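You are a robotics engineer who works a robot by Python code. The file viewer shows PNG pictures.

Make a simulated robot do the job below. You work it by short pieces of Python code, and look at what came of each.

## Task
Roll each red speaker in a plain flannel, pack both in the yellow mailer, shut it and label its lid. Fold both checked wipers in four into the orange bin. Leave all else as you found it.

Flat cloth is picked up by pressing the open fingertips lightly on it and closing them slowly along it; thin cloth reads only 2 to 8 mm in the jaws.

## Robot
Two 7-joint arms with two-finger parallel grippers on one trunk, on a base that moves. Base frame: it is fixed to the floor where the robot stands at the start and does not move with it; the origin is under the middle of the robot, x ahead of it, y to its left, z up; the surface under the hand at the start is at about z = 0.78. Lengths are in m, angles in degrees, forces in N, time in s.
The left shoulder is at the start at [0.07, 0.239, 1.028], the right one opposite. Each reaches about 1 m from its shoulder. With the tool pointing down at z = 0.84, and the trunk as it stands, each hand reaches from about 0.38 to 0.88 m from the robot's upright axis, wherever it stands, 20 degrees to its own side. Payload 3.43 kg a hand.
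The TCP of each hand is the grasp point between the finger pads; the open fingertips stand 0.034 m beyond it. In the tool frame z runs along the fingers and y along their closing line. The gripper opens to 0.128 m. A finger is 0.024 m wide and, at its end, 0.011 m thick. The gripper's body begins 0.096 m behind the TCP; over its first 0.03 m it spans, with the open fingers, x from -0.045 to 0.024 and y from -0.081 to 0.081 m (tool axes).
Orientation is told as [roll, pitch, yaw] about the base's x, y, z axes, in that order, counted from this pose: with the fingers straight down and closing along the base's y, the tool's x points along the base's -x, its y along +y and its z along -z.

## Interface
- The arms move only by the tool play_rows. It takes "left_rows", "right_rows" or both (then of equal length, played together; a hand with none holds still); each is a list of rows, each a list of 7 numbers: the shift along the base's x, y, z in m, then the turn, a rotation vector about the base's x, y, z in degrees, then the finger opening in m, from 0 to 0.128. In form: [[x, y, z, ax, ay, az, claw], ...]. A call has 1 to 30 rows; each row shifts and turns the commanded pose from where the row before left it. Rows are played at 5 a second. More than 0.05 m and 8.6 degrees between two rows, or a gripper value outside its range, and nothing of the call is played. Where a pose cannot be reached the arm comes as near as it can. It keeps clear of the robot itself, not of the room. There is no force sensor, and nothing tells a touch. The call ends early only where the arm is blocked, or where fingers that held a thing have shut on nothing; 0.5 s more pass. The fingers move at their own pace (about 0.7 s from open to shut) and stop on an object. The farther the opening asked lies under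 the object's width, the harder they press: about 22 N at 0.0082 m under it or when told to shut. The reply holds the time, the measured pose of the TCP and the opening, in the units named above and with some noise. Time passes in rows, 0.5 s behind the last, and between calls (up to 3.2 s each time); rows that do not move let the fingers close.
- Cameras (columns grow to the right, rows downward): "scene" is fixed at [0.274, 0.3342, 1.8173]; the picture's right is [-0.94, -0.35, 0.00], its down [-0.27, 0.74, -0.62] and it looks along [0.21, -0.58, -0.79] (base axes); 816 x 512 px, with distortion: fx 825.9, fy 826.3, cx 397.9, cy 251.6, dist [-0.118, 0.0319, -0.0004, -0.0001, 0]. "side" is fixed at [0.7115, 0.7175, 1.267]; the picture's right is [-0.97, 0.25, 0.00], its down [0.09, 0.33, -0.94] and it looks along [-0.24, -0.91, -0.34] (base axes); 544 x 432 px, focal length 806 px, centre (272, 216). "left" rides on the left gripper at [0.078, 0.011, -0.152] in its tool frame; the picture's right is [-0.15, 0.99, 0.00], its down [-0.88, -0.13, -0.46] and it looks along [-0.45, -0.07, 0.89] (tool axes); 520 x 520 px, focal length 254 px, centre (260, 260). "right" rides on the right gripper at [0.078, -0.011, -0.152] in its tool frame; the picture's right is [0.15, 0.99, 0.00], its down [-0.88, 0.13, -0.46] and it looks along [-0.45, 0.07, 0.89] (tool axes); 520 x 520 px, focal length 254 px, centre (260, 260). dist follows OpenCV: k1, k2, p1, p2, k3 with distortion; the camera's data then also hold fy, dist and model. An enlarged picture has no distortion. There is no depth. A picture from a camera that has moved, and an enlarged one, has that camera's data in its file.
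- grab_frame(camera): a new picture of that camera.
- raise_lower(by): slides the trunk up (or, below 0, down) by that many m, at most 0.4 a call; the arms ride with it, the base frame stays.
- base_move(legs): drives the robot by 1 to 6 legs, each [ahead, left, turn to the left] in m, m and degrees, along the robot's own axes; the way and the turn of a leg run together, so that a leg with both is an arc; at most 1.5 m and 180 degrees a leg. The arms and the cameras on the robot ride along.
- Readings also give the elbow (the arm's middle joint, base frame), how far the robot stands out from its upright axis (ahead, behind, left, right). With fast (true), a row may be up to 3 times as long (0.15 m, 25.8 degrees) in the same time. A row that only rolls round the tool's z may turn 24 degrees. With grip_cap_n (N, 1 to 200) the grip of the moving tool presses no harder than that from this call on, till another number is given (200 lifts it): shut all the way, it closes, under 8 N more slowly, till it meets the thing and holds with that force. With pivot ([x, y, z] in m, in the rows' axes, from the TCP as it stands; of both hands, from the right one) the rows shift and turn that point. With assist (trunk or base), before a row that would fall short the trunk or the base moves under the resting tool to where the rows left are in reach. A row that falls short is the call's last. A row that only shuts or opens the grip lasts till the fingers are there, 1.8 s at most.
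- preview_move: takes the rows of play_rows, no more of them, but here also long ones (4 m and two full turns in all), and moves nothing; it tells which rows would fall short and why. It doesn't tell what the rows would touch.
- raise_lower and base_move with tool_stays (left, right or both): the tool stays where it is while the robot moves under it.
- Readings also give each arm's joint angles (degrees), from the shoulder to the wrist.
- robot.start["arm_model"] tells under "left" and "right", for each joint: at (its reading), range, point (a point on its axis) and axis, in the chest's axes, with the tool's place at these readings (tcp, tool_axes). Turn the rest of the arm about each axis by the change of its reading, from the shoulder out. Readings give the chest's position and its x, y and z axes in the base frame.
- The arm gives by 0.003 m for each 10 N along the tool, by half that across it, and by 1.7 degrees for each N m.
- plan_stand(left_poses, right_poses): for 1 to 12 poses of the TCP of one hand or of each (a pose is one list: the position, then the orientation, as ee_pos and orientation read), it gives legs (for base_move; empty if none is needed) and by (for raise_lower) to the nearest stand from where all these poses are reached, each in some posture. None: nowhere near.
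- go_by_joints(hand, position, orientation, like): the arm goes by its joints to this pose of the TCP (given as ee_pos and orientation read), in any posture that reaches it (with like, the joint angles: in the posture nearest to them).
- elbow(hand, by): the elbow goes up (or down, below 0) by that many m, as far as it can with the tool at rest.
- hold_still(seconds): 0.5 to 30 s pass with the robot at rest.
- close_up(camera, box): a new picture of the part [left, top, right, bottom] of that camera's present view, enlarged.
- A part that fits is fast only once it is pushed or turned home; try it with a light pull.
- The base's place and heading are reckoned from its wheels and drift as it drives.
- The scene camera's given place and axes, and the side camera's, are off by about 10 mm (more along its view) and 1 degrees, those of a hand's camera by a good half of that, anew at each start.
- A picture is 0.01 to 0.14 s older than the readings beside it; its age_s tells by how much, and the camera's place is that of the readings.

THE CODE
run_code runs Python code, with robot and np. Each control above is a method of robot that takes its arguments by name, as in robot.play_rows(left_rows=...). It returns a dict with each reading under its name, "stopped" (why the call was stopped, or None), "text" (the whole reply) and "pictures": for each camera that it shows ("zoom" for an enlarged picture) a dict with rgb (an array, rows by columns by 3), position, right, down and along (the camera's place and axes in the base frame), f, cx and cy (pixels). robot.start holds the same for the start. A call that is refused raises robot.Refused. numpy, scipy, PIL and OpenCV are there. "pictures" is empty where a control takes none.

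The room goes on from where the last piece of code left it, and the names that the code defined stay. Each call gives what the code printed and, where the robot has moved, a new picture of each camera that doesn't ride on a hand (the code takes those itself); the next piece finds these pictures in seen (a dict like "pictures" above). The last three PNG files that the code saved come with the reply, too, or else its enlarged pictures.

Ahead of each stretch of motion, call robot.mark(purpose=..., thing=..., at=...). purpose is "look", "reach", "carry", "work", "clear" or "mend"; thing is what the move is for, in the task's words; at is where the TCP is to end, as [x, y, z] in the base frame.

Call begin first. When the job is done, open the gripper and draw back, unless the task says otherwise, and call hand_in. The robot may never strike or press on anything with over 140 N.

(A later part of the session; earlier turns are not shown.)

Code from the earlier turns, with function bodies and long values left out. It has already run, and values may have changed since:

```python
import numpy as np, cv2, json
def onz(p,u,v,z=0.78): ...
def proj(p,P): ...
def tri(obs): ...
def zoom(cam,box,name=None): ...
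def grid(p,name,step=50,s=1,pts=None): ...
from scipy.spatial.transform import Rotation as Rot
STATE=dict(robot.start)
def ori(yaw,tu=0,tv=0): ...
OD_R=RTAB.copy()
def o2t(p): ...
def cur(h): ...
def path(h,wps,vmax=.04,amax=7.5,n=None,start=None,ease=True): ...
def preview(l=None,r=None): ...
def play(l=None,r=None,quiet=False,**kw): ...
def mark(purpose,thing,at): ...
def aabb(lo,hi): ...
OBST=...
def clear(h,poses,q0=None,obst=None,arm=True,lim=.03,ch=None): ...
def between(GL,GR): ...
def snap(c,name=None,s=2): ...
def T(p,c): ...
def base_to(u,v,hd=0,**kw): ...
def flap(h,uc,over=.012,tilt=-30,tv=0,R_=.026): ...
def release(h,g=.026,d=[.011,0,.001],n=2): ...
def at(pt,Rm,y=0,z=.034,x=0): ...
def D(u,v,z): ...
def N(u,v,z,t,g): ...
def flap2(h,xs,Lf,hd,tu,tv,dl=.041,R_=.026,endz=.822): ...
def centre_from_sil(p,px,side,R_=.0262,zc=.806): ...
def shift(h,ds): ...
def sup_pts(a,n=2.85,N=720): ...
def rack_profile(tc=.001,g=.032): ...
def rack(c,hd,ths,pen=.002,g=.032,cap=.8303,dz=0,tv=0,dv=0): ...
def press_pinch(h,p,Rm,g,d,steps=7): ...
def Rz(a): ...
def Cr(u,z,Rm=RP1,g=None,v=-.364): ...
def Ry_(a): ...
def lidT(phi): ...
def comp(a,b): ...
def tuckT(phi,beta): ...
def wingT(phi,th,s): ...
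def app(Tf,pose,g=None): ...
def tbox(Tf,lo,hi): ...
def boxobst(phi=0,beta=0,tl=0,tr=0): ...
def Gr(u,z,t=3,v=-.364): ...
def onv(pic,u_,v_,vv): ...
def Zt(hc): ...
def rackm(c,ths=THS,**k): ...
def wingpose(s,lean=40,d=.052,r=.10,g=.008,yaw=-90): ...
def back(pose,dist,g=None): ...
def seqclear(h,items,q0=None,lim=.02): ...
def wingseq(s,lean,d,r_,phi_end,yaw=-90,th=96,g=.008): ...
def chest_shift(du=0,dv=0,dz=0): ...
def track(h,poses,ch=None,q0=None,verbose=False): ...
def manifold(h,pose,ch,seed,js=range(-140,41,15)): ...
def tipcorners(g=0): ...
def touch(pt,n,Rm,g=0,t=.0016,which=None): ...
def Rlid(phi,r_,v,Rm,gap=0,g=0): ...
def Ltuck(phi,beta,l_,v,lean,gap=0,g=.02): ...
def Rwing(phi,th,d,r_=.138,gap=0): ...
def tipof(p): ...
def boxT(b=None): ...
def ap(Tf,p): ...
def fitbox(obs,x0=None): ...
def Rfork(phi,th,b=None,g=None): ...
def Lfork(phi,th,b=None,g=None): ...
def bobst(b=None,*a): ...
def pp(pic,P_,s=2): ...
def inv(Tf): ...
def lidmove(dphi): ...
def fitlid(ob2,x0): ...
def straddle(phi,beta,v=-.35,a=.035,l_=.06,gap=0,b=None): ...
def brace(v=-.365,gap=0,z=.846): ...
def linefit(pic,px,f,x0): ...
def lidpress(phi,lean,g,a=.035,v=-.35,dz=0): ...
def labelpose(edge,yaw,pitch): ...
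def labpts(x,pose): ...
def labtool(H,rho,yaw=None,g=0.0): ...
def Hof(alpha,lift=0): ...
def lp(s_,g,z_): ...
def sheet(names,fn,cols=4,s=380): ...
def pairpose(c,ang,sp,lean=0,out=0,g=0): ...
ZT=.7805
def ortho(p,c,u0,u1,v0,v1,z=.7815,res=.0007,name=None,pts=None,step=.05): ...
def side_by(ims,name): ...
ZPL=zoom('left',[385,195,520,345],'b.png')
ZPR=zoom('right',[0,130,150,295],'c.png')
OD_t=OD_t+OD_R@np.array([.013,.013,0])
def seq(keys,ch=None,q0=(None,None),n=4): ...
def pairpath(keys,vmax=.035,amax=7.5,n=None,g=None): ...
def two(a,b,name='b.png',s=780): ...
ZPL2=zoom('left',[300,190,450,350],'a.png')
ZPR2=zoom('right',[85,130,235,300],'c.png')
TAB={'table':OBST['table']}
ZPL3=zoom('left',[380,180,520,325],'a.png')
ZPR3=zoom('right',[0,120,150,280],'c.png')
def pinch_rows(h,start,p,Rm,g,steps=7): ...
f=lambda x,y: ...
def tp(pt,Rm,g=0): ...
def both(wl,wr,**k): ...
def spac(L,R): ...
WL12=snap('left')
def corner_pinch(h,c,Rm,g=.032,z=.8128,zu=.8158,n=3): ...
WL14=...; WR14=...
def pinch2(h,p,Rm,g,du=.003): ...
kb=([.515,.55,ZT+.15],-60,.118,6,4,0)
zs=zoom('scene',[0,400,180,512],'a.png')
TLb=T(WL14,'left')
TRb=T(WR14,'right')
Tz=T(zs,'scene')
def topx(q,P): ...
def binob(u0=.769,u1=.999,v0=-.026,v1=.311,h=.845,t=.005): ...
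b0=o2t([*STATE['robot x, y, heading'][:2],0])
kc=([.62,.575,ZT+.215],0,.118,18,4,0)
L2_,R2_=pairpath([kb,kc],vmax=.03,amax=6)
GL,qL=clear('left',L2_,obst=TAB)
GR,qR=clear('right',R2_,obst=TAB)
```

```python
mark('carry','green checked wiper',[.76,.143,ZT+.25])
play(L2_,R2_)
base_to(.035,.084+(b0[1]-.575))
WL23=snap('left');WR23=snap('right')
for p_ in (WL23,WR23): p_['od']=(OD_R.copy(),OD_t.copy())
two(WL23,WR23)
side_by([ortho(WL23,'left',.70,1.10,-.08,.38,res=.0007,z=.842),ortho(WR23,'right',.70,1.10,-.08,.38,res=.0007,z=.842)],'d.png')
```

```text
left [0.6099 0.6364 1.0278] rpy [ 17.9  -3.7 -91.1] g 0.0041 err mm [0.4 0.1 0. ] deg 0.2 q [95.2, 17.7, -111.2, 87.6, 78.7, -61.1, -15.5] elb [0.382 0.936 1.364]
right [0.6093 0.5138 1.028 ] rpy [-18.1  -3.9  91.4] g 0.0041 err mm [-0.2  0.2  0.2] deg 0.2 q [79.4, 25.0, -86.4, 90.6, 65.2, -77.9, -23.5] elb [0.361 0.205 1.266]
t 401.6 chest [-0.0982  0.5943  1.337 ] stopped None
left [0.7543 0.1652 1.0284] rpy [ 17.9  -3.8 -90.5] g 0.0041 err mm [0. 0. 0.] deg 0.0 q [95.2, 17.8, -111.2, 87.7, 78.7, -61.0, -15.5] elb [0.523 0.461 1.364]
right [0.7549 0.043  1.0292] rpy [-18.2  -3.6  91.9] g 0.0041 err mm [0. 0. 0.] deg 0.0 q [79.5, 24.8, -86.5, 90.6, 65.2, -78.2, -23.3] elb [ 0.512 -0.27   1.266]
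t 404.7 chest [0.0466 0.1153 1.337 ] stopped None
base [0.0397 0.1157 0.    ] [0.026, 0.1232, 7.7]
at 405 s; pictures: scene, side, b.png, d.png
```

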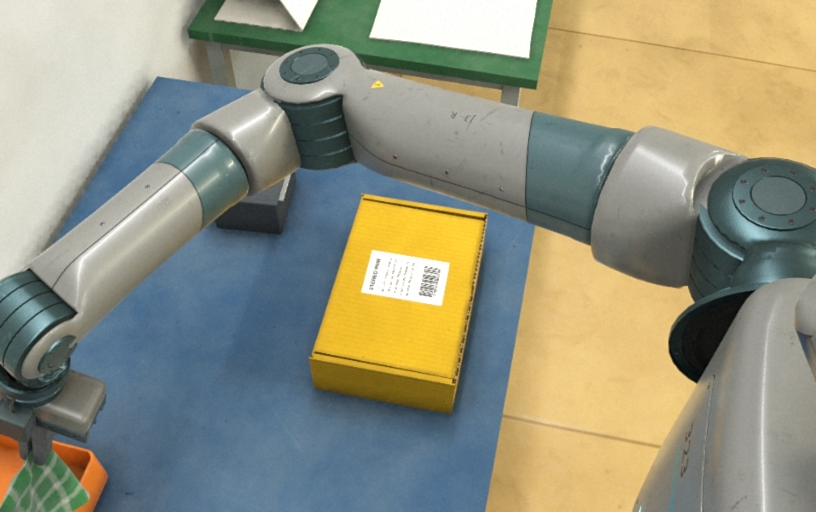

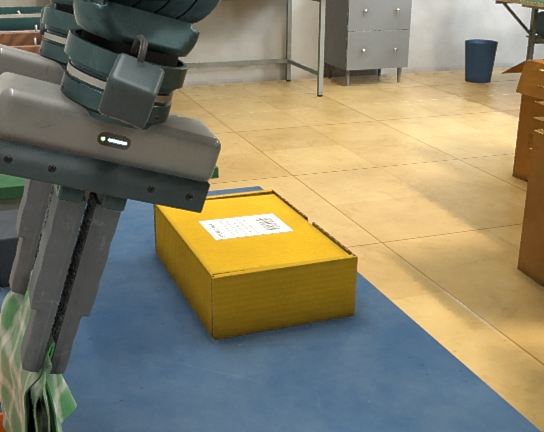

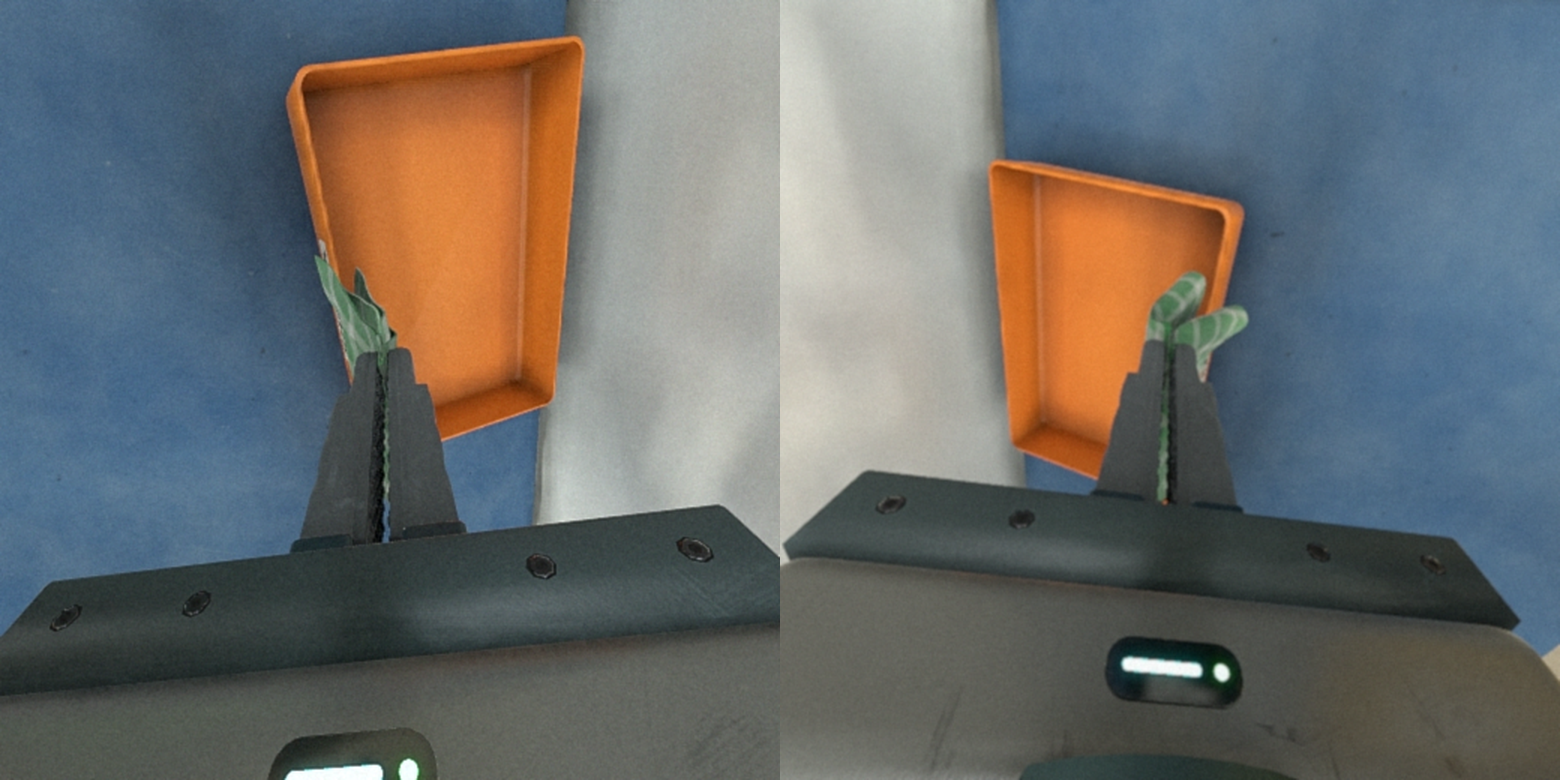

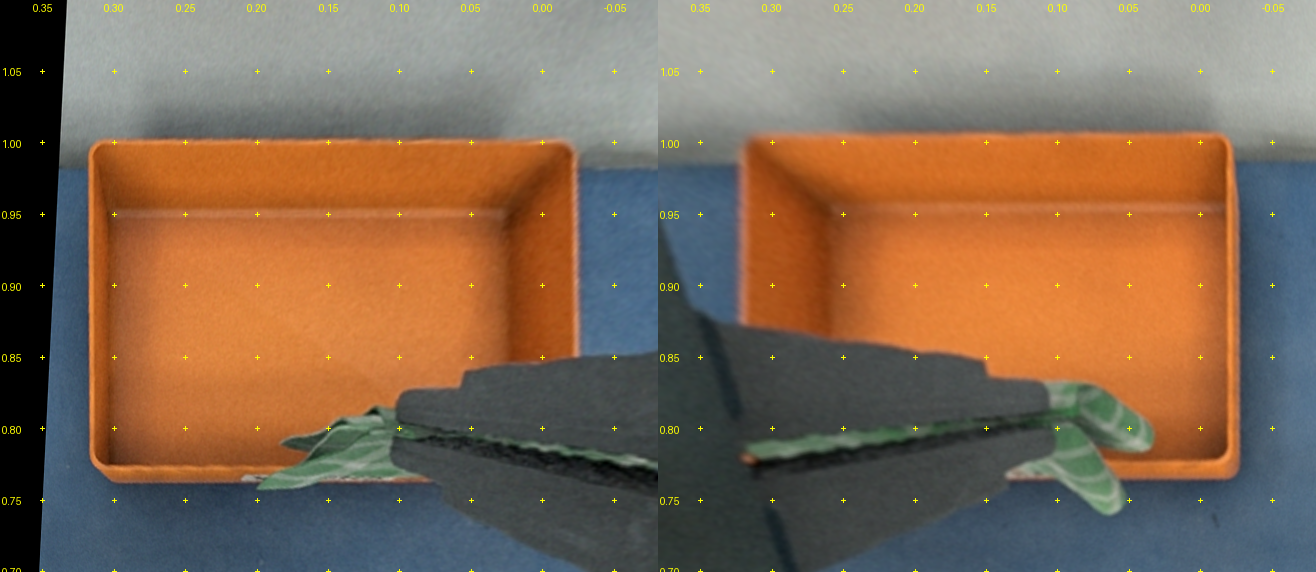

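```python
BOB=binob(.773,1.003,-.022,.318,.845)
tl=cur('left')[0]+cur('left')[1][:,2]*.034;tr=cur('right')[0]+cur('right')[1][:,2]*.034
c0=(tl+tr)/2;print(c0,np.linalg.norm(tl-tr))
ZF_=.784
b_0=(c0,.6,.118,18,4);b_1=([.91,.09,ZF_+.195],0,.118,32,4);b_2=([.966,.087,ZF_+.14],0,.118,36,4)
b_3=([.935,.087,ZF_+.111],0,.118,35,4);b_4=([.882,.087,ZF_+.066],0,.118,30,4);b_5=([.836,.087,ZF_+.018],0,.118,25,4)
La,Ra=pairpath([b_0,b_1,b_2],vmax=.03);Lb,Rb=pairpath([b_2,b_3,b_4,b_5],vmax=.022)
L=La+Lb;R=Ra+Rb
GL,_=clear('left',L+[(L[-1][0],L[-1][1],.018)],obst=BOB,lim=.06);GR,_=clear('right',R+[(R[-1][0],R[-1][1],.018)],obst=BOB,lim=.06);between(GL,GR);preview(L,R);print(len(La),len(Lb))
```

```text
[0.7651 0.1042 0.9965] 0.11757648781466075
left n 20 {('fing', 'table'): (0.0128, 19), ('fing', 'bn'): (0.0084, 19), ('body', 'bn'): (0.0483, 19)} ikerr 0.0 q [  76.    6. -116.   57.   67.  -44.  -22.]
right n 20 {('fing', 'table'): (0.0128, 19), ('fing', 'bn'): (0.0084, 19), ('fing', 'br'): (0.0273, 19), ('body', 'bn'): (0.0483, 19), ('body', 'br'): (0.0527, 19)} ikerr 0.0 q [ 65.  17. -91.  64.  51. -54. -31.]
hand to hand (0.0469, 0, 'body', 'body')
every row is in reach
9 10
at 406 s; pictures: scene, side
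```

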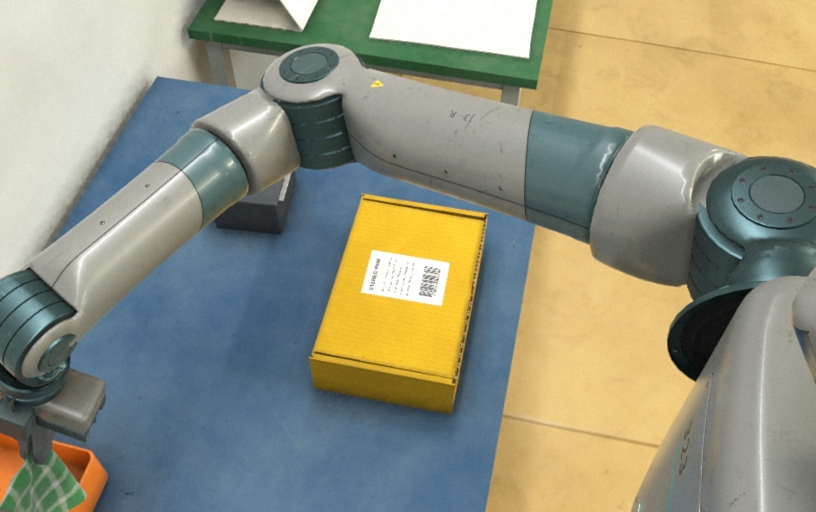

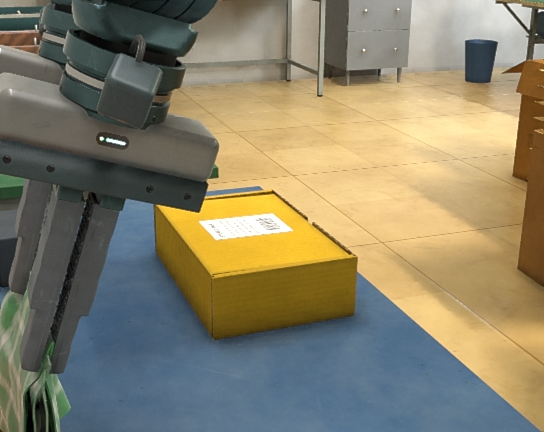

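```python
mark('carry','green checked wiper',La[-1][0])
play(La,Ra)
WL24=snap('left');WR24=snap('right');two(WL24,WR24)
zoom('scene',[0,300,200,512],'a.png');
```

```text
left [0.9463 0.1467 0.9514] rpy [ 36.   -3.2 -92.1] g 0.0041 err mm [ 0.2 -1.7 -0. ] deg 0.2 q [80.3, 0.4, -109.3, 38.5, 71.7, -41.5, -37.5] elb [0.529 0.331 1.255]
right [0.9473 0.0244 0.9516] rpy [-36.2  -3.2  92.6] g 0.0041 err mm [ 1.3 -1.3  0.2] deg 0.2 q [73.2, 11.0, -86.4, 47.8, 53.4, -49.4, -42.6] elb [ 0.523 -0.17   1.216]
t 409.4 chest [0.0483 0.1131 1.3369] stopped None
at 410 s; pictures: scene, side, b.png, a.png
```

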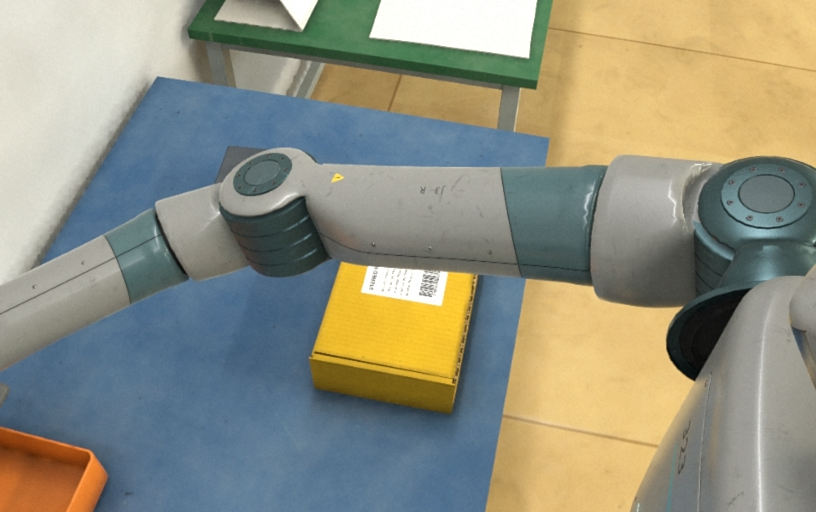

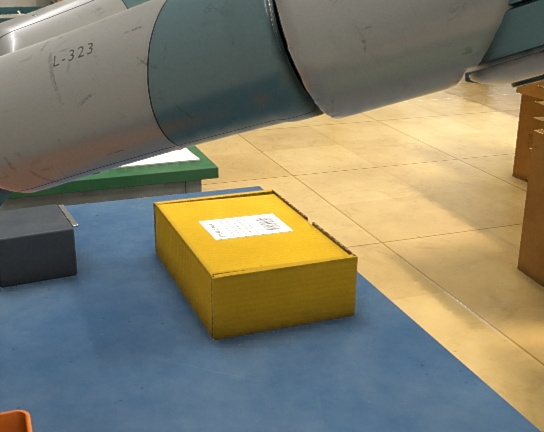

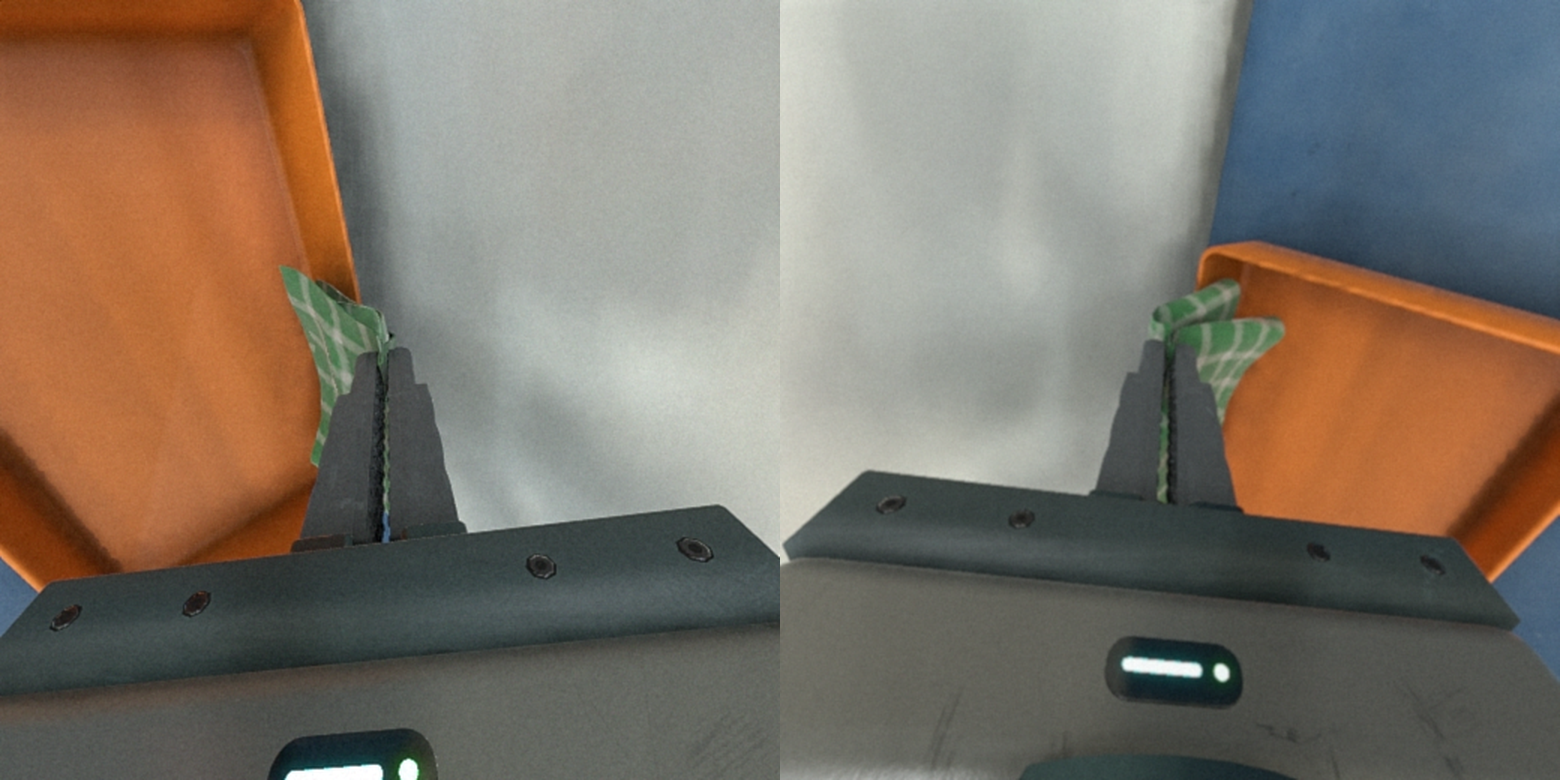

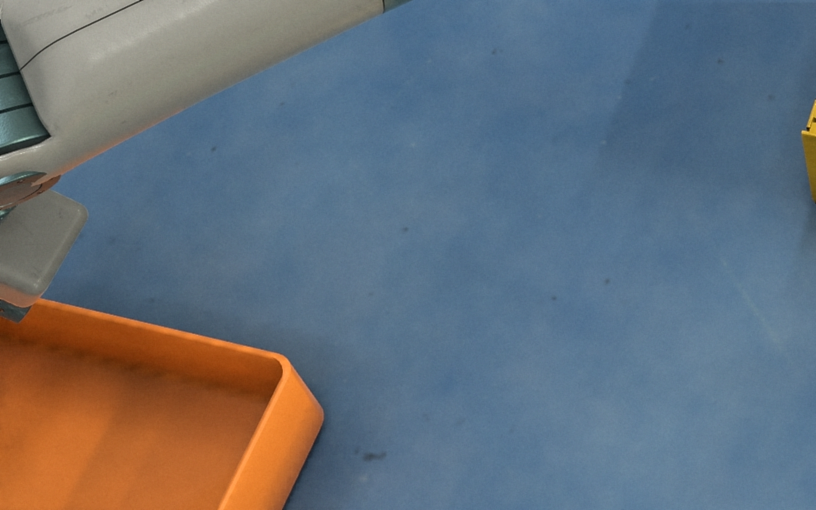

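```python
mark('carry','green checked wiper',Lb[-1][0])
play(Lb,Rb)
WL25=snap('left');WR25=snap('right');two(WL25,WR25)
side_by([ortho(WL25,'left',.76,1.02,-.04,.24,res=.0004,z=.788),ortho(WR25,'right',.76,1.02,-.04,.24,res=.0004,z=.788)],'d.png')
```

```text
left [0.8217 0.1465 0.8325] rpy [ 24.9  -3.5 -91.7] g 0.0041 err mm [ 0.1 -1.9 -0.2] deg 0.2 q [76.0, 6.7, -115.7, 58.8, 65.8, -43.9, -20.5] elb [0.521 0.38  1.22 ]
right [0.8222 0.024  0.8327] rpy [-24.9  -3.7  91.6] g 0.0041 err mm [ 0.6 -1.6 -0. ] deg 0.2 q [64.7, 17.8, -90.0, 65.1, 50.6, -55.2, -30.9] elb [ 0.493 -0.221  1.158]
t 413.1 chest [0.0477 0.113  1.3365] stopped None
at 413 s; pictures: scene, side, b.png, d.png
```

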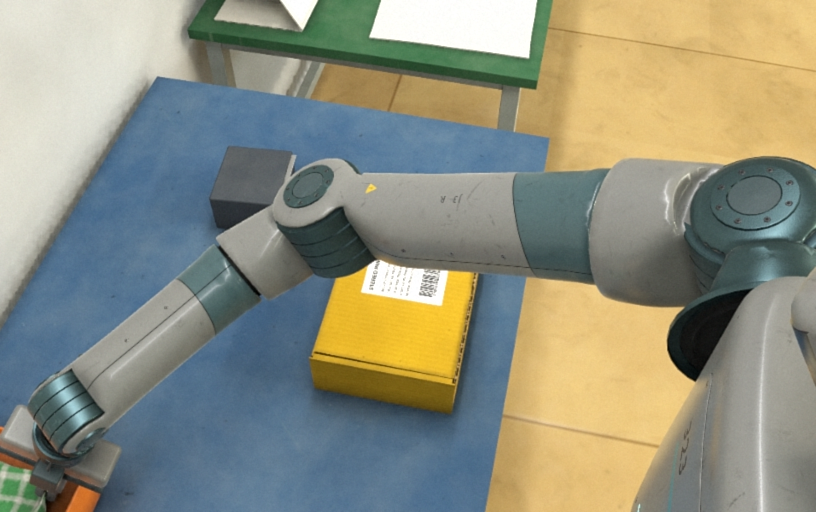

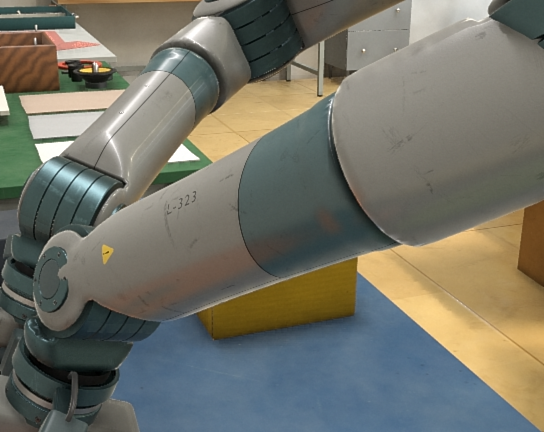

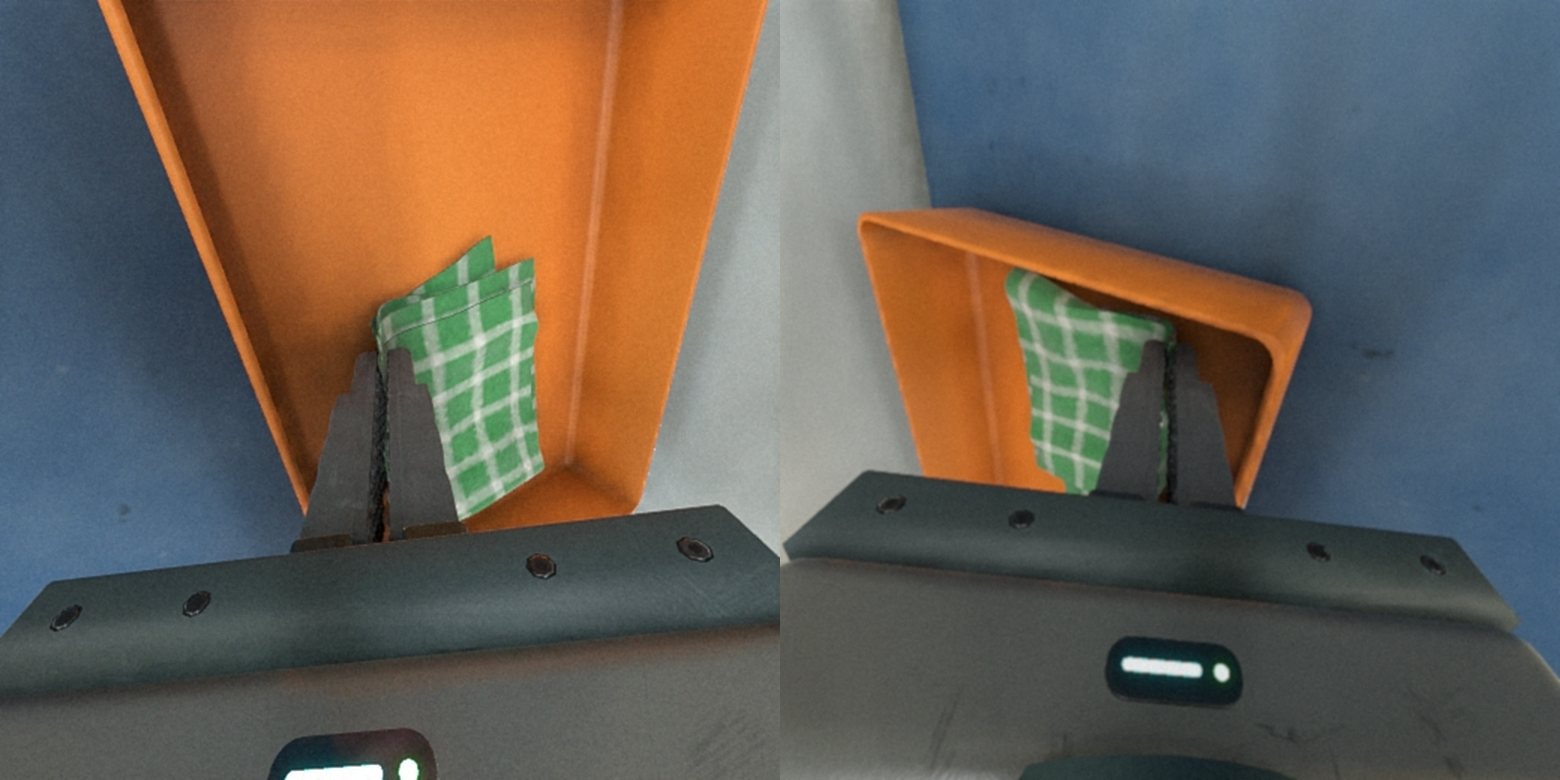

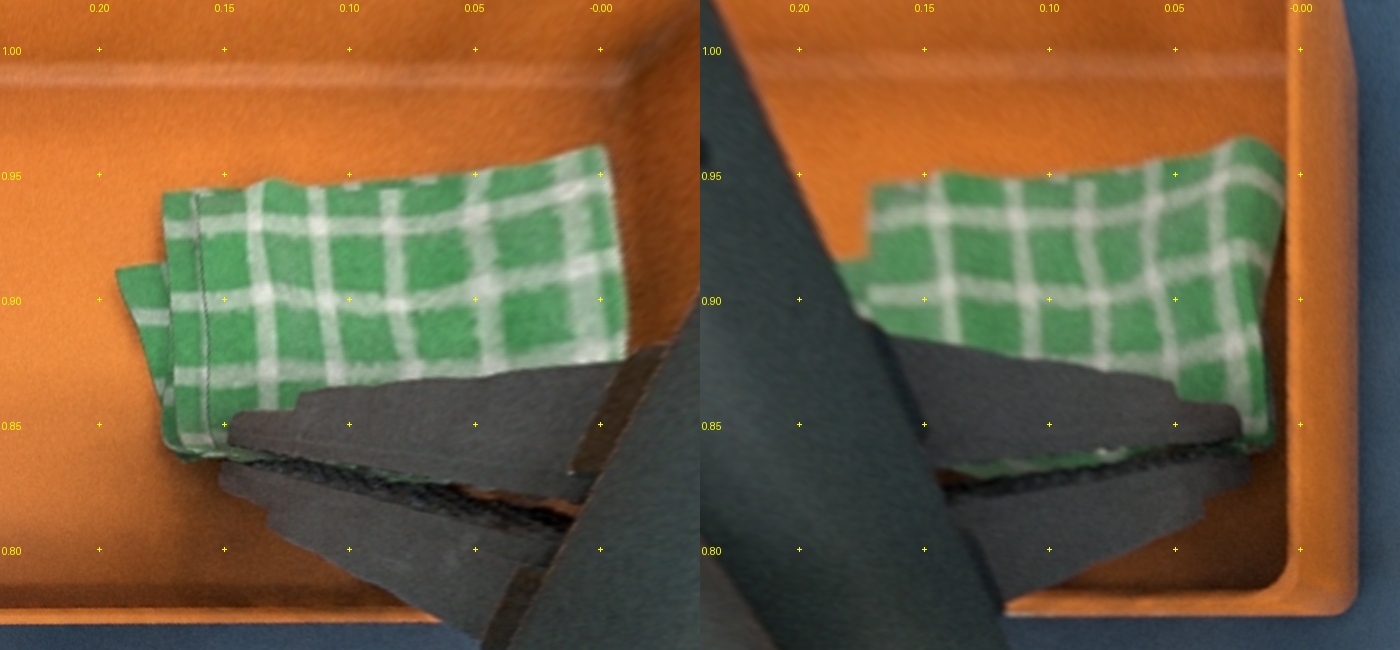

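```python
grid(ZPL3,'a.png',s=2);grid(ZPL2,'b.png',s=2);grid(ZPR2,'c.png',s=2)
for p_,c_ in((ZPL,'left'),(ZPR,'right'),(ZPL2,'left'),(ZPR2,'right'),(ZPL3,'left'),(ZPR3,'right')): print(T(p_,c_)['position'].round(3))
```

```text
[0.471 0.814 1.167]
[0.477 0.367 1.176]
[0.588 0.795 1.14 ]
[0.583 0.395 1.151]
[0.313 0.795 0.949]
[0.304 0.395 0.957]
at 413 s; pictures: a.png, b.png, c.png
```

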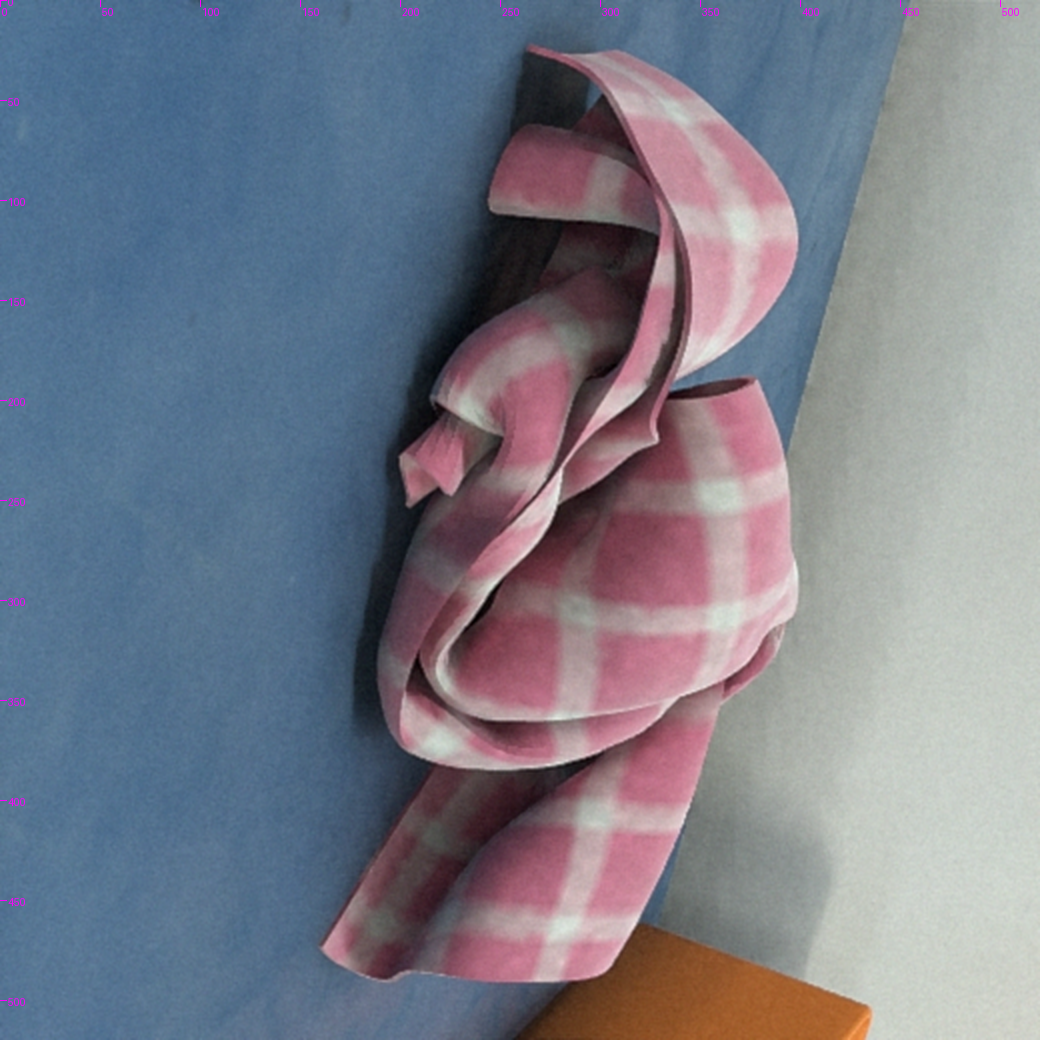

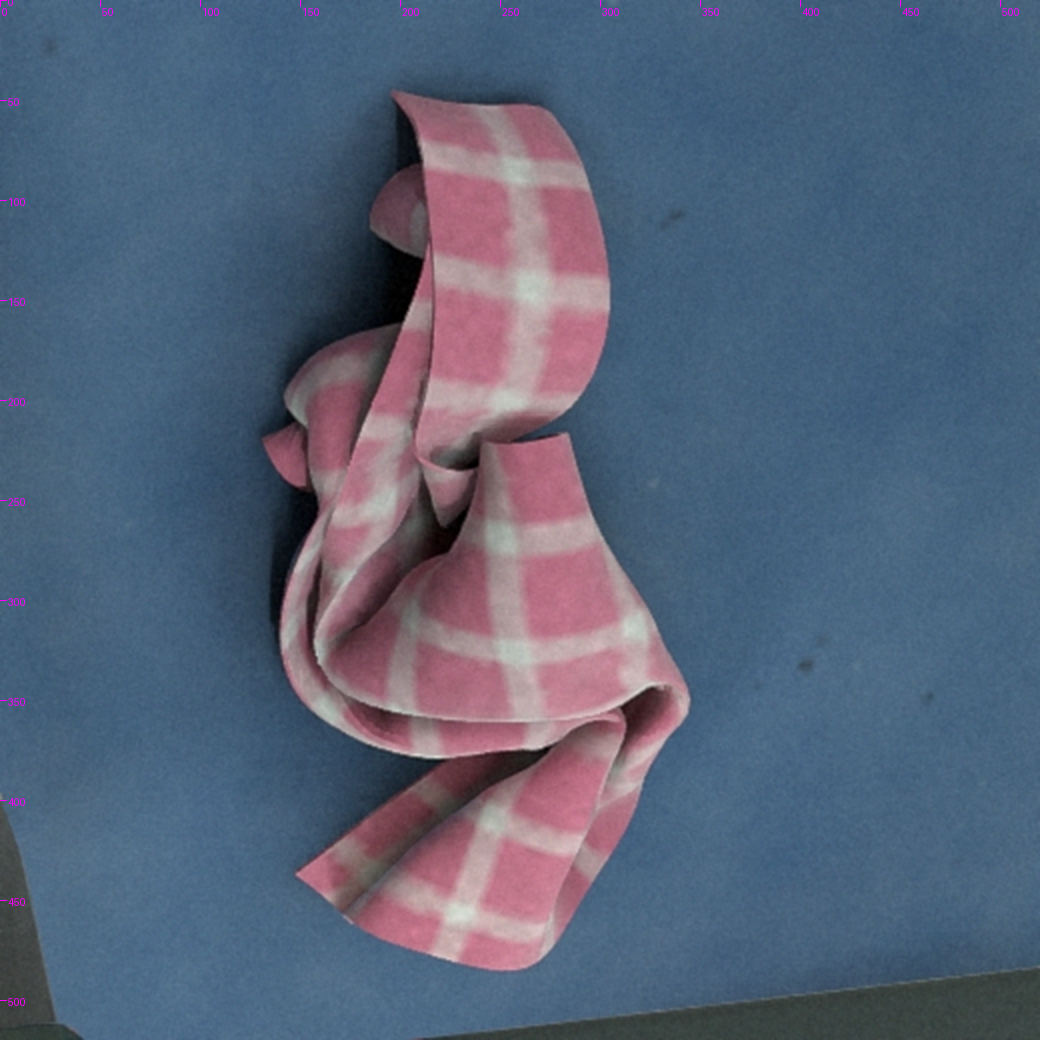

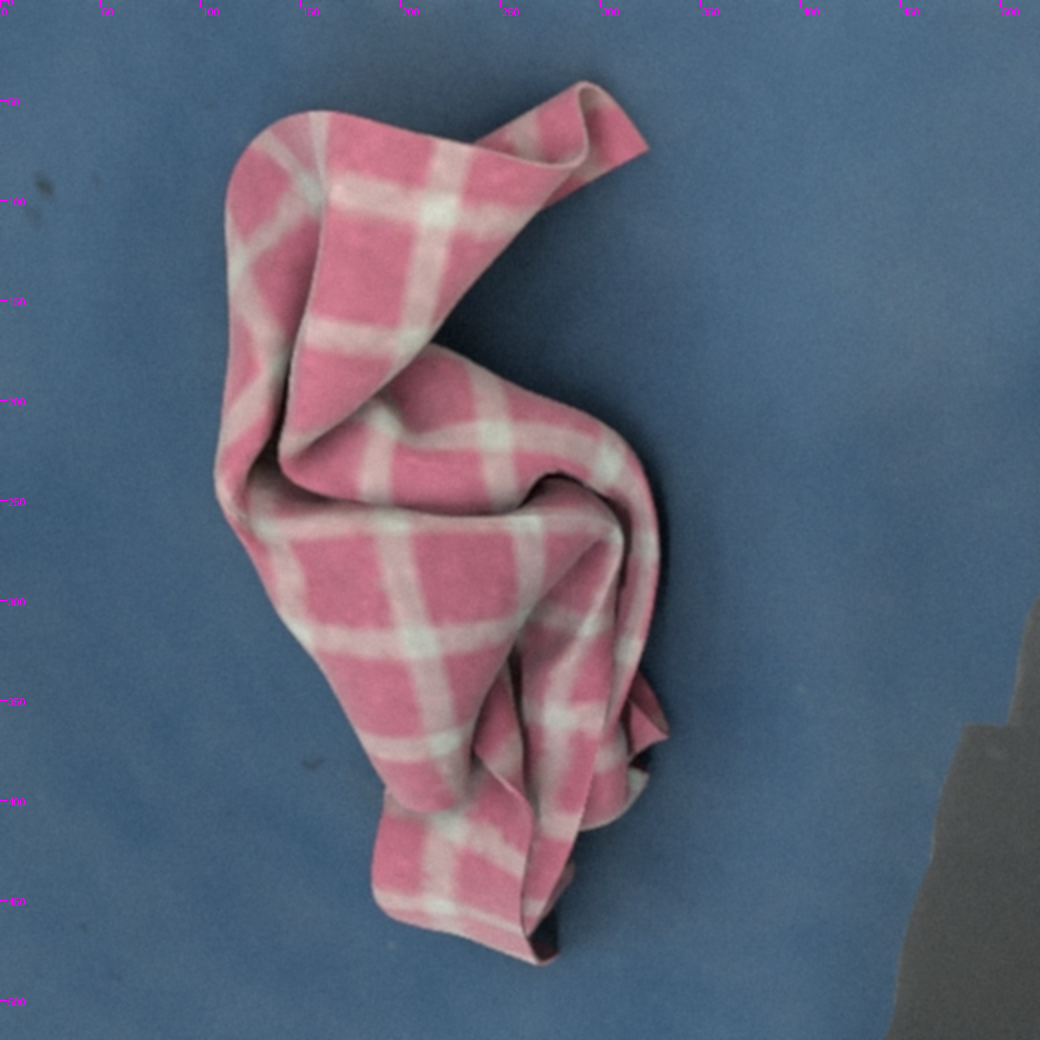

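```python
A1,B1,A2,B2,A3,B3=T(ZPL,'left'),T(ZPR,'right'),T(ZPL2,'left'),T(ZPR2,'right'),T(ZPL3,'left'),T(ZPR3,'right')
h=lambda x,y:(x/2-.25,y/2-.25)
F={'A':[(A1,181,438),(B1,224,69),(A2,*h(296,875)),(B2,*h(648,148)),(A3,*h(322,946)),(B3,242,60)],
'Acurl':[(B1,180,36),(B2,*h(584,82)),(B3,200,21)],
'Acurl2':[(B1,178,72),(B2,*h(578,163)),(B3,176,58)],
'Atop':[(B1,18,53),(B2,*h(320,112)),(B3,53,28)],
'Across':[(A1,287,467),(B1,92,103),(A2,*h(460,912)),(B2,*h(437,213)),(A3,*h(563,930)),(B3,100,80)],
'B':[(A1,322,30),(A2,*h(392,91)),(A3,*h(528,47))],
'Bcross1':[(A1,395,75),(A2,*h(515,168)),(A3,*h(672,105))],
'Bcross2':[(A1,405,137),(A2,*h(532,287)),(A3,*h(737,225))],
'Bedge1':[(A1,343,66),(A2,*h(423,152)),(A3,*h(598,78))],
'Bedge2':[(A1,344,125),(A2,*h(433,268)),(A3,*h(672,208))],
'tab':[(A1,296,98),(A2,*h(371,228)),(A3,*h(490,208))],
'C':[(A1,214,208),(B1,285,367),(A2,*h(262,438)),(B2,*h(668,738)),(A3,*h(400,457)),(B3,297,380)],
'tube':[(A1,410,217),(A2,*h(568,433)),(A3,*h(755,379))],
'mid1':[(A1,363,265),(A2,*h(503,541)),(A3,*h(722,495))],
'mid2':[(A1,358,326),(A2,*h(515,650)),(A3,*h(728,617))]}
PK={}
for k,o in F.items():
    P,e=tri(o);PK[k]=P;print(k,P.round(4),np.round(e,4))
print(np.linalg.norm(PK['Bcross1']-PK['Bcross2']),np.linalg.norm(PK['mid1']-PK['mid2']))
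side_by([ortho(ZPL2,'left',.70,.90,.38,.70,res=.0004,z=.785,step=.02),ortho(ZPR2,'right',.70,.90,.38,.70,res=.0004,z=.785,step=.02)],'d.png')
```

```text
A [0.7438 0.4436 0.7768] [0.0022 0.0005 0.0008 0.0011 0.0013 0.0017]
Acurl [0.7548 0.4304 0.7875] [0.0007 0.0006 0.0004]
Acurl2 [0.7499 0.4447 0.8004] [0.0017 0.0016 0.0004]
Atop [0.7928 0.441  0.8269] [0.0012 0.001  0.0005]
Across [0.7714 0.4579 0.8198] [0.0027 0.0009 0.0011 0.0019 0.0011 0.0021]
B [0.7688 0.6754 0.7776] [0.0009 0.0007 0.0003]
Bcross1 [0.7874 0.6594 0.7995] [0.0012 0.0006 0.001 ]
Bcross2 [0.7832 0.6373 0.8166] [0.0003 0.0002 0.0003]
Bedge1 [0.7697 0.6658 0.792 ] [0.003  0.0012 0.0041]
Bedge2 [0.7617 0.6448 0.8115] [0.0018 0.0009 0.0018]
tab [0.764  0.6425 0.7773] [0.0014 0.0006 0.0012]
C [0.7351 0.5924 0.7806] [0.0018 0.0005 0.0007 0.0023 0.001  0.0021]
tube [0.7889 0.6023 0.8243] [0.0007 0.0006 0.0002]
mid1 [0.7715 0.5816 0.8284] [0.0013 0.0015 0.0005]
mid2 [0.7721 0.5536 0.8342] [0.0014 0.0011 0.0003]
0.028287700979984117 0.028603840634345023
at 413 s; pictures: d.png
```

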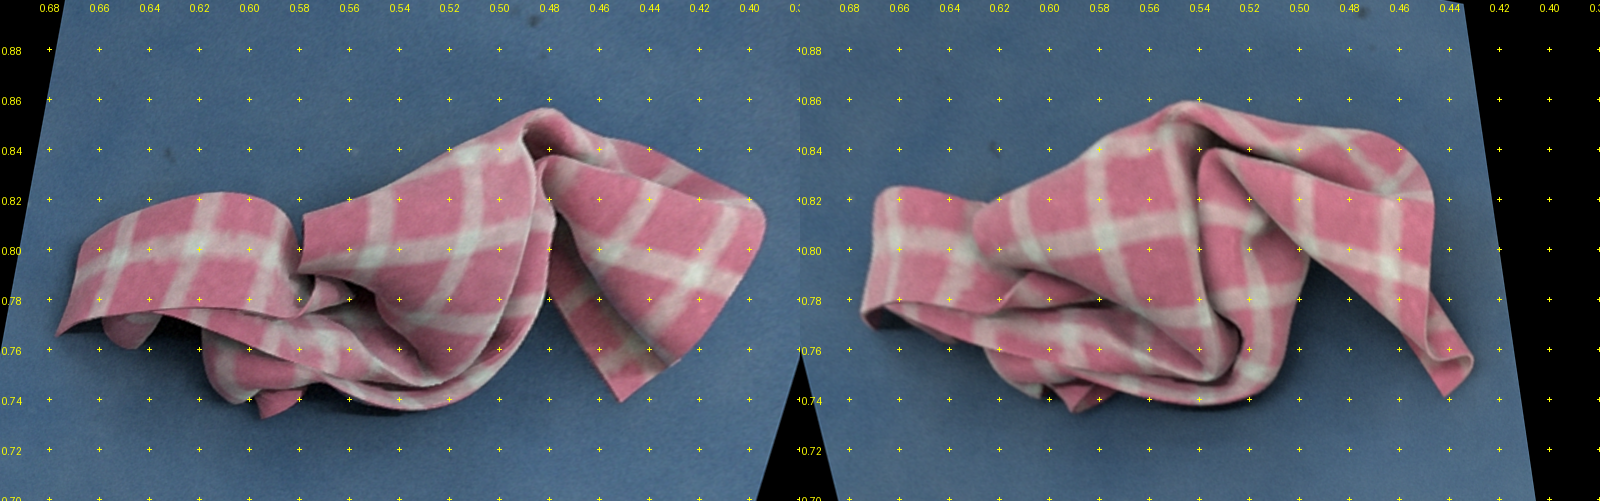

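```python
b0=o2t([*STATE['robot x, y, heading'][:2],0]);print(b0)
def lean(yaw,a,dirdeg):
    d=np.radians(dirdeg);return Rot.from_rotvec(np.radians(a)*np.array([np.sin(d),-np.cos(d),0])).as_matrix()@ori(yaw)
print(lean(40,20,40)[:,2])
def chain(h,wps,ch,q0=None):
    ps=[wps[0][1]];idx=[0]
    for a,b in zip(wps,wps[1:]): ps+=path(h,[b[1]],start=a[1],ease=False);idx.append(len(ps)-1)
    o=track(h,ps,ch=ch,q0=q0);print(' ',h,[(k[0],int(o[j][0]),o[j][1],round(float(o[j][2]),1),int(o[j][3][3])) for k,j in zip(wps,idx)]);return o[-1][3]
for bu,bv in[(.03,.30),(.03,.36),(.02,.42)]:
    ch=chest_shift(bu-b0[0],bv-b0[1],0);print('stand',bu,bv)
    for la in(0,12):
        qr=chain('right',[('hov',tp([.74,.43,ZT+.14],lean(40,la,40))),('A',tp([.755,.443,ZT],lean(40,la,40))),('hang',tp([.68,.22,ZT+.27],ori(90,10))),('laid',tp([.45,.22,ZT+.02],ori(90,10)))],ch)
    ql=chain('left',[('hov',tp([.76,.67,ZT+.14],ori(-90))),('B',tp([.772,.667,ZT],ori(-90))),('hang',tp([.68,.6,ZT+.27],ori(-90,10))),('laid',tp([.45,.6,ZT+.02],ori(-90,10)))],ch)
    seq([('pinch2',[.56,bv,ZT],-90,.118,0,4),('lift',[.58,bv,ZT+.15],-60,.118,6,4),('carry',[.76,.25,ZT+.215],0,.118,18,4),('touch',[.965,.22,ZT+.12],0,.118,36,4),('in',[.838,.22,ZT+.018],0,.118,25,4)],ch=ch,q0=(ql,qr))
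TL12=T(WL12,'left');print('leg',onz(TL12,352/1.5,152/1.5,0),'base outline',[(onz(TL12,x/1.5,y/1.5,.2)-[-.107,.594,0]).round(2)[:2] for x,y in[(268,130),(243,258),(122,320),(205,0)]])
```

```text
[0.0398 0.1154 0.    ]
[ 0.262   0.2198 -0.9397]
stand 0.03 0.3
  right [('hov', 9, 2, 0.0, 36), ('A', 0, 2, 2.5, 10), ('hang', 27, 6, 0.0, 99), ('laid', 21, 4, 0.0, 122)]
  right [('hov', 20, 2, 0.0, 60), ('A', 9, 2, 0.0, 30), ('hang', 21, 6, 0.0, 99), ('laid', 21, 4, 0.0, 122)]
  left [('hov', 40, 3, 0.0, 63), ('B', 39, 4, 0.0, 41), ('hang', 40, 6, 0.0, 102), ('laid', 17, 4, 0.0, 126)]
  left [('pinch2', 32, 2, 0.0), ('lift', 40, 6, 0.0), ('carry', 38, 2, 0.0), ('touch', 7, 4, 0.7), ('in', 23, 2, 0.0)] [ 66.   0. -94.  46.  55. -53. -32.]
  right [('pinch2', 15, 6, 0.0), ('lift', 3, 6, 0.0), ('carry', 30, 6, 0.0), ('touch', 35, 2, 0.0), ('in', 43, 2, 0.0)] [ 59.  21. -78.  63.  48. -57. -42.]
stand 0.03 0.36
  right [('hov', 20, 2, 0.0, 51), ('A', 3, 2, 0.7, 9), ('hang', 21, 6, 0.0, 102), ('laid', 17, 4, 0.0, 126)]
  right [('hov', 29, 2, 0.0, 69), ('A', 20, 2, 0.0, 46), ('hang', 23, 6, 0.0, 102), ('laid', 17, 4, 0.0, 126)]
  left [('hov', 40, 3, 0.0, 66), ('B', 40, 3, 0.0, 45), ('hang', 40, 3, 0.0, 103), ('laid', 16, 4, 0.0, 127)]
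  left [('pinch2', 31, 2, 0.0), ('lift', 40, 6, 0.0), ('carry', 30, 2, 0.0), ('touch', 4, 2, 2.4), ('in', 13, 2, 0.0)] [ 65.  -9. -90.  34.  54. -52. -37.]
  right [('pinch2', 15, 6, 0.0), ('lift', 2, 6, 0.0), ('carry', 31, 6, 0.0), ('touch', 40, 2, 0.0), ('in', 49, 2, 0.0)] [ 58.  26. -75.  64.  50. -56. -47.]
stand 0.02 0.42
  right [('hov', 27, 6, 0.0, 56), ('A', 12, 2, 0.0, 21), ('hang', 24, 6, 0.0, 101), ('laid', 17, 4, 0.0, 126)]
  right [('hov', 35, 6, 0.0, 73), ('A', 27, 2, 0.0, 51), ('hang', 25, 6, 0.0, 101), ('laid', 17, 4, 0.0, 126)]
  left [('hov', 40, 3, 0.0, 64), ('B', 40, 4, 0.0, 42), ('hang', 41, 6, 0.0, 100), ('laid', 18, 4, 0.0, 125)]
  left [('pinch2', 31, 2, 0.0), ('lift', 40, 6, 0.0), ('carry', 21, 2, 0.0), ('touch', 1, 2, 5.1), ('in', 0, 2, 1.4)] [ 64. -23. -86.  11.  56. -45. -47.]
  right [('pinch2', 15, 6, 0.0), ('lift', 3, 6, 0.0), ('carry', 33, 6, 0.0), ('touch', 37, 4, 0.0), ('in', 52, 2, 0.0)] [ 57.  29. -72.  61.  54. -53. -55.]
leg [0.3203 0.7578 0.    ] base outline [array([0.28, 0.11]), array([ 0.28, -0.1 ]), array([ 0.1 , -0.28]), array([0.16, 0.23])]
at 413 s; pictures: none, as the robot has not moved
```

```python
NB=np.array([.035,.42,0]);dB=NB-b0
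RRa=lean(40,12,40)
hovL=tp(np.array([.772,.667,ZT+.125])-dB,ori(-90),.04);hovR=tp(np.array([.735,.426,ZT+.125])-dB,RRa,.045)
l0=cur('left');r0=cur('right')
def rel(c): return (c[0],c[1],.018)
Lr=[rel(l0)]+path('left',[back(l0,.045,.018)],start=rel(l0),n=3);Rr=[rel(r0)]+path('right',[back(r0,.045,.018)],start=rel(r0),n=3)
wl=[(Lr[-1][0]+[-.012,.02,.05],ori(-90,18,-3),.022),hovL];wr=[(Rr[-1][0]+[-.012,0,.05],ori(85,18,3),.022),hovR]
n=max(len(path('left',wl,start=Lr[-1])),len(path('right',wr,start=Rr[-1])))
Lh=path('left',wl,start=Lr[-1],n=n);Rh=path('right',wr,start=Rr[-1],n=n)
GL,_=clear('left',Lr+Lh,obst=BOB,lim=.03);GR,_=clear('right',Rr+Rh,obst=BOB,lim=.03);between(GL,GR);preview(Lr+Lh,Rr+Rh)
mark('clear','green checked wiper',Lh[-1][0])
play(Lr+Lh,Rr+Rh)
WL26=snap('left');WR26=snap('right');two(WL26,WR26)
side_by([ortho(WL26,'left',.76,1.02,-.04,.24,res=.0004,z=.788),ortho(WR26,'right',.76,1.02,-.04,.24,res=.0004,z=.788)],'d.png')
zoom('scene',[0,410,130,512],'a.png');
```

```text
left n 13 {('fing', 'table'): (0.0128, 0), ('fing', 'bn'): (0.0084, 0)} ikerr 0.0 q [  86.   27. -109.   64.   96.  -69.  -53.]
right n 13 {('fing', 'table'): (0.0128, 0), ('fing', 'bn'): (0.0084, 0), ('fing', 'br'): (0.0272, 1)} ikerr 0.0 q [ 67.  15. -78.  78.  63. -80.  22.]
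hand to hand (0.0469, 0, 'body', 'body')
every row is in reach
left [0.7773 0.3598 0.939 ] rpy [ -0.1   0.  -89.8] g 0.0388 err mm [ 0.4 -2.6 -0.5] deg 0.2 q [86.2, 26.6, -110.5, 65.0, 96.4, -68.2, -52.7] elb [0.501 0.523 1.299]
right [0.7355 0.1157 0.9387] rpy [  0.1 -11.9  40. ] g 0.0435 err mm [ 1.1 -1.1 -0.1] deg 0.1 q [67.5, 14.9, -78.6, 78.4, 63.1, -79.4, 22.4] elb [ 0.508 -0.199  1.182]
t 417.3 chest [0.0477 0.1143 1.3369] stopped None
at 417 s; pictures: scene, side, b.png, d.png, a.png
```

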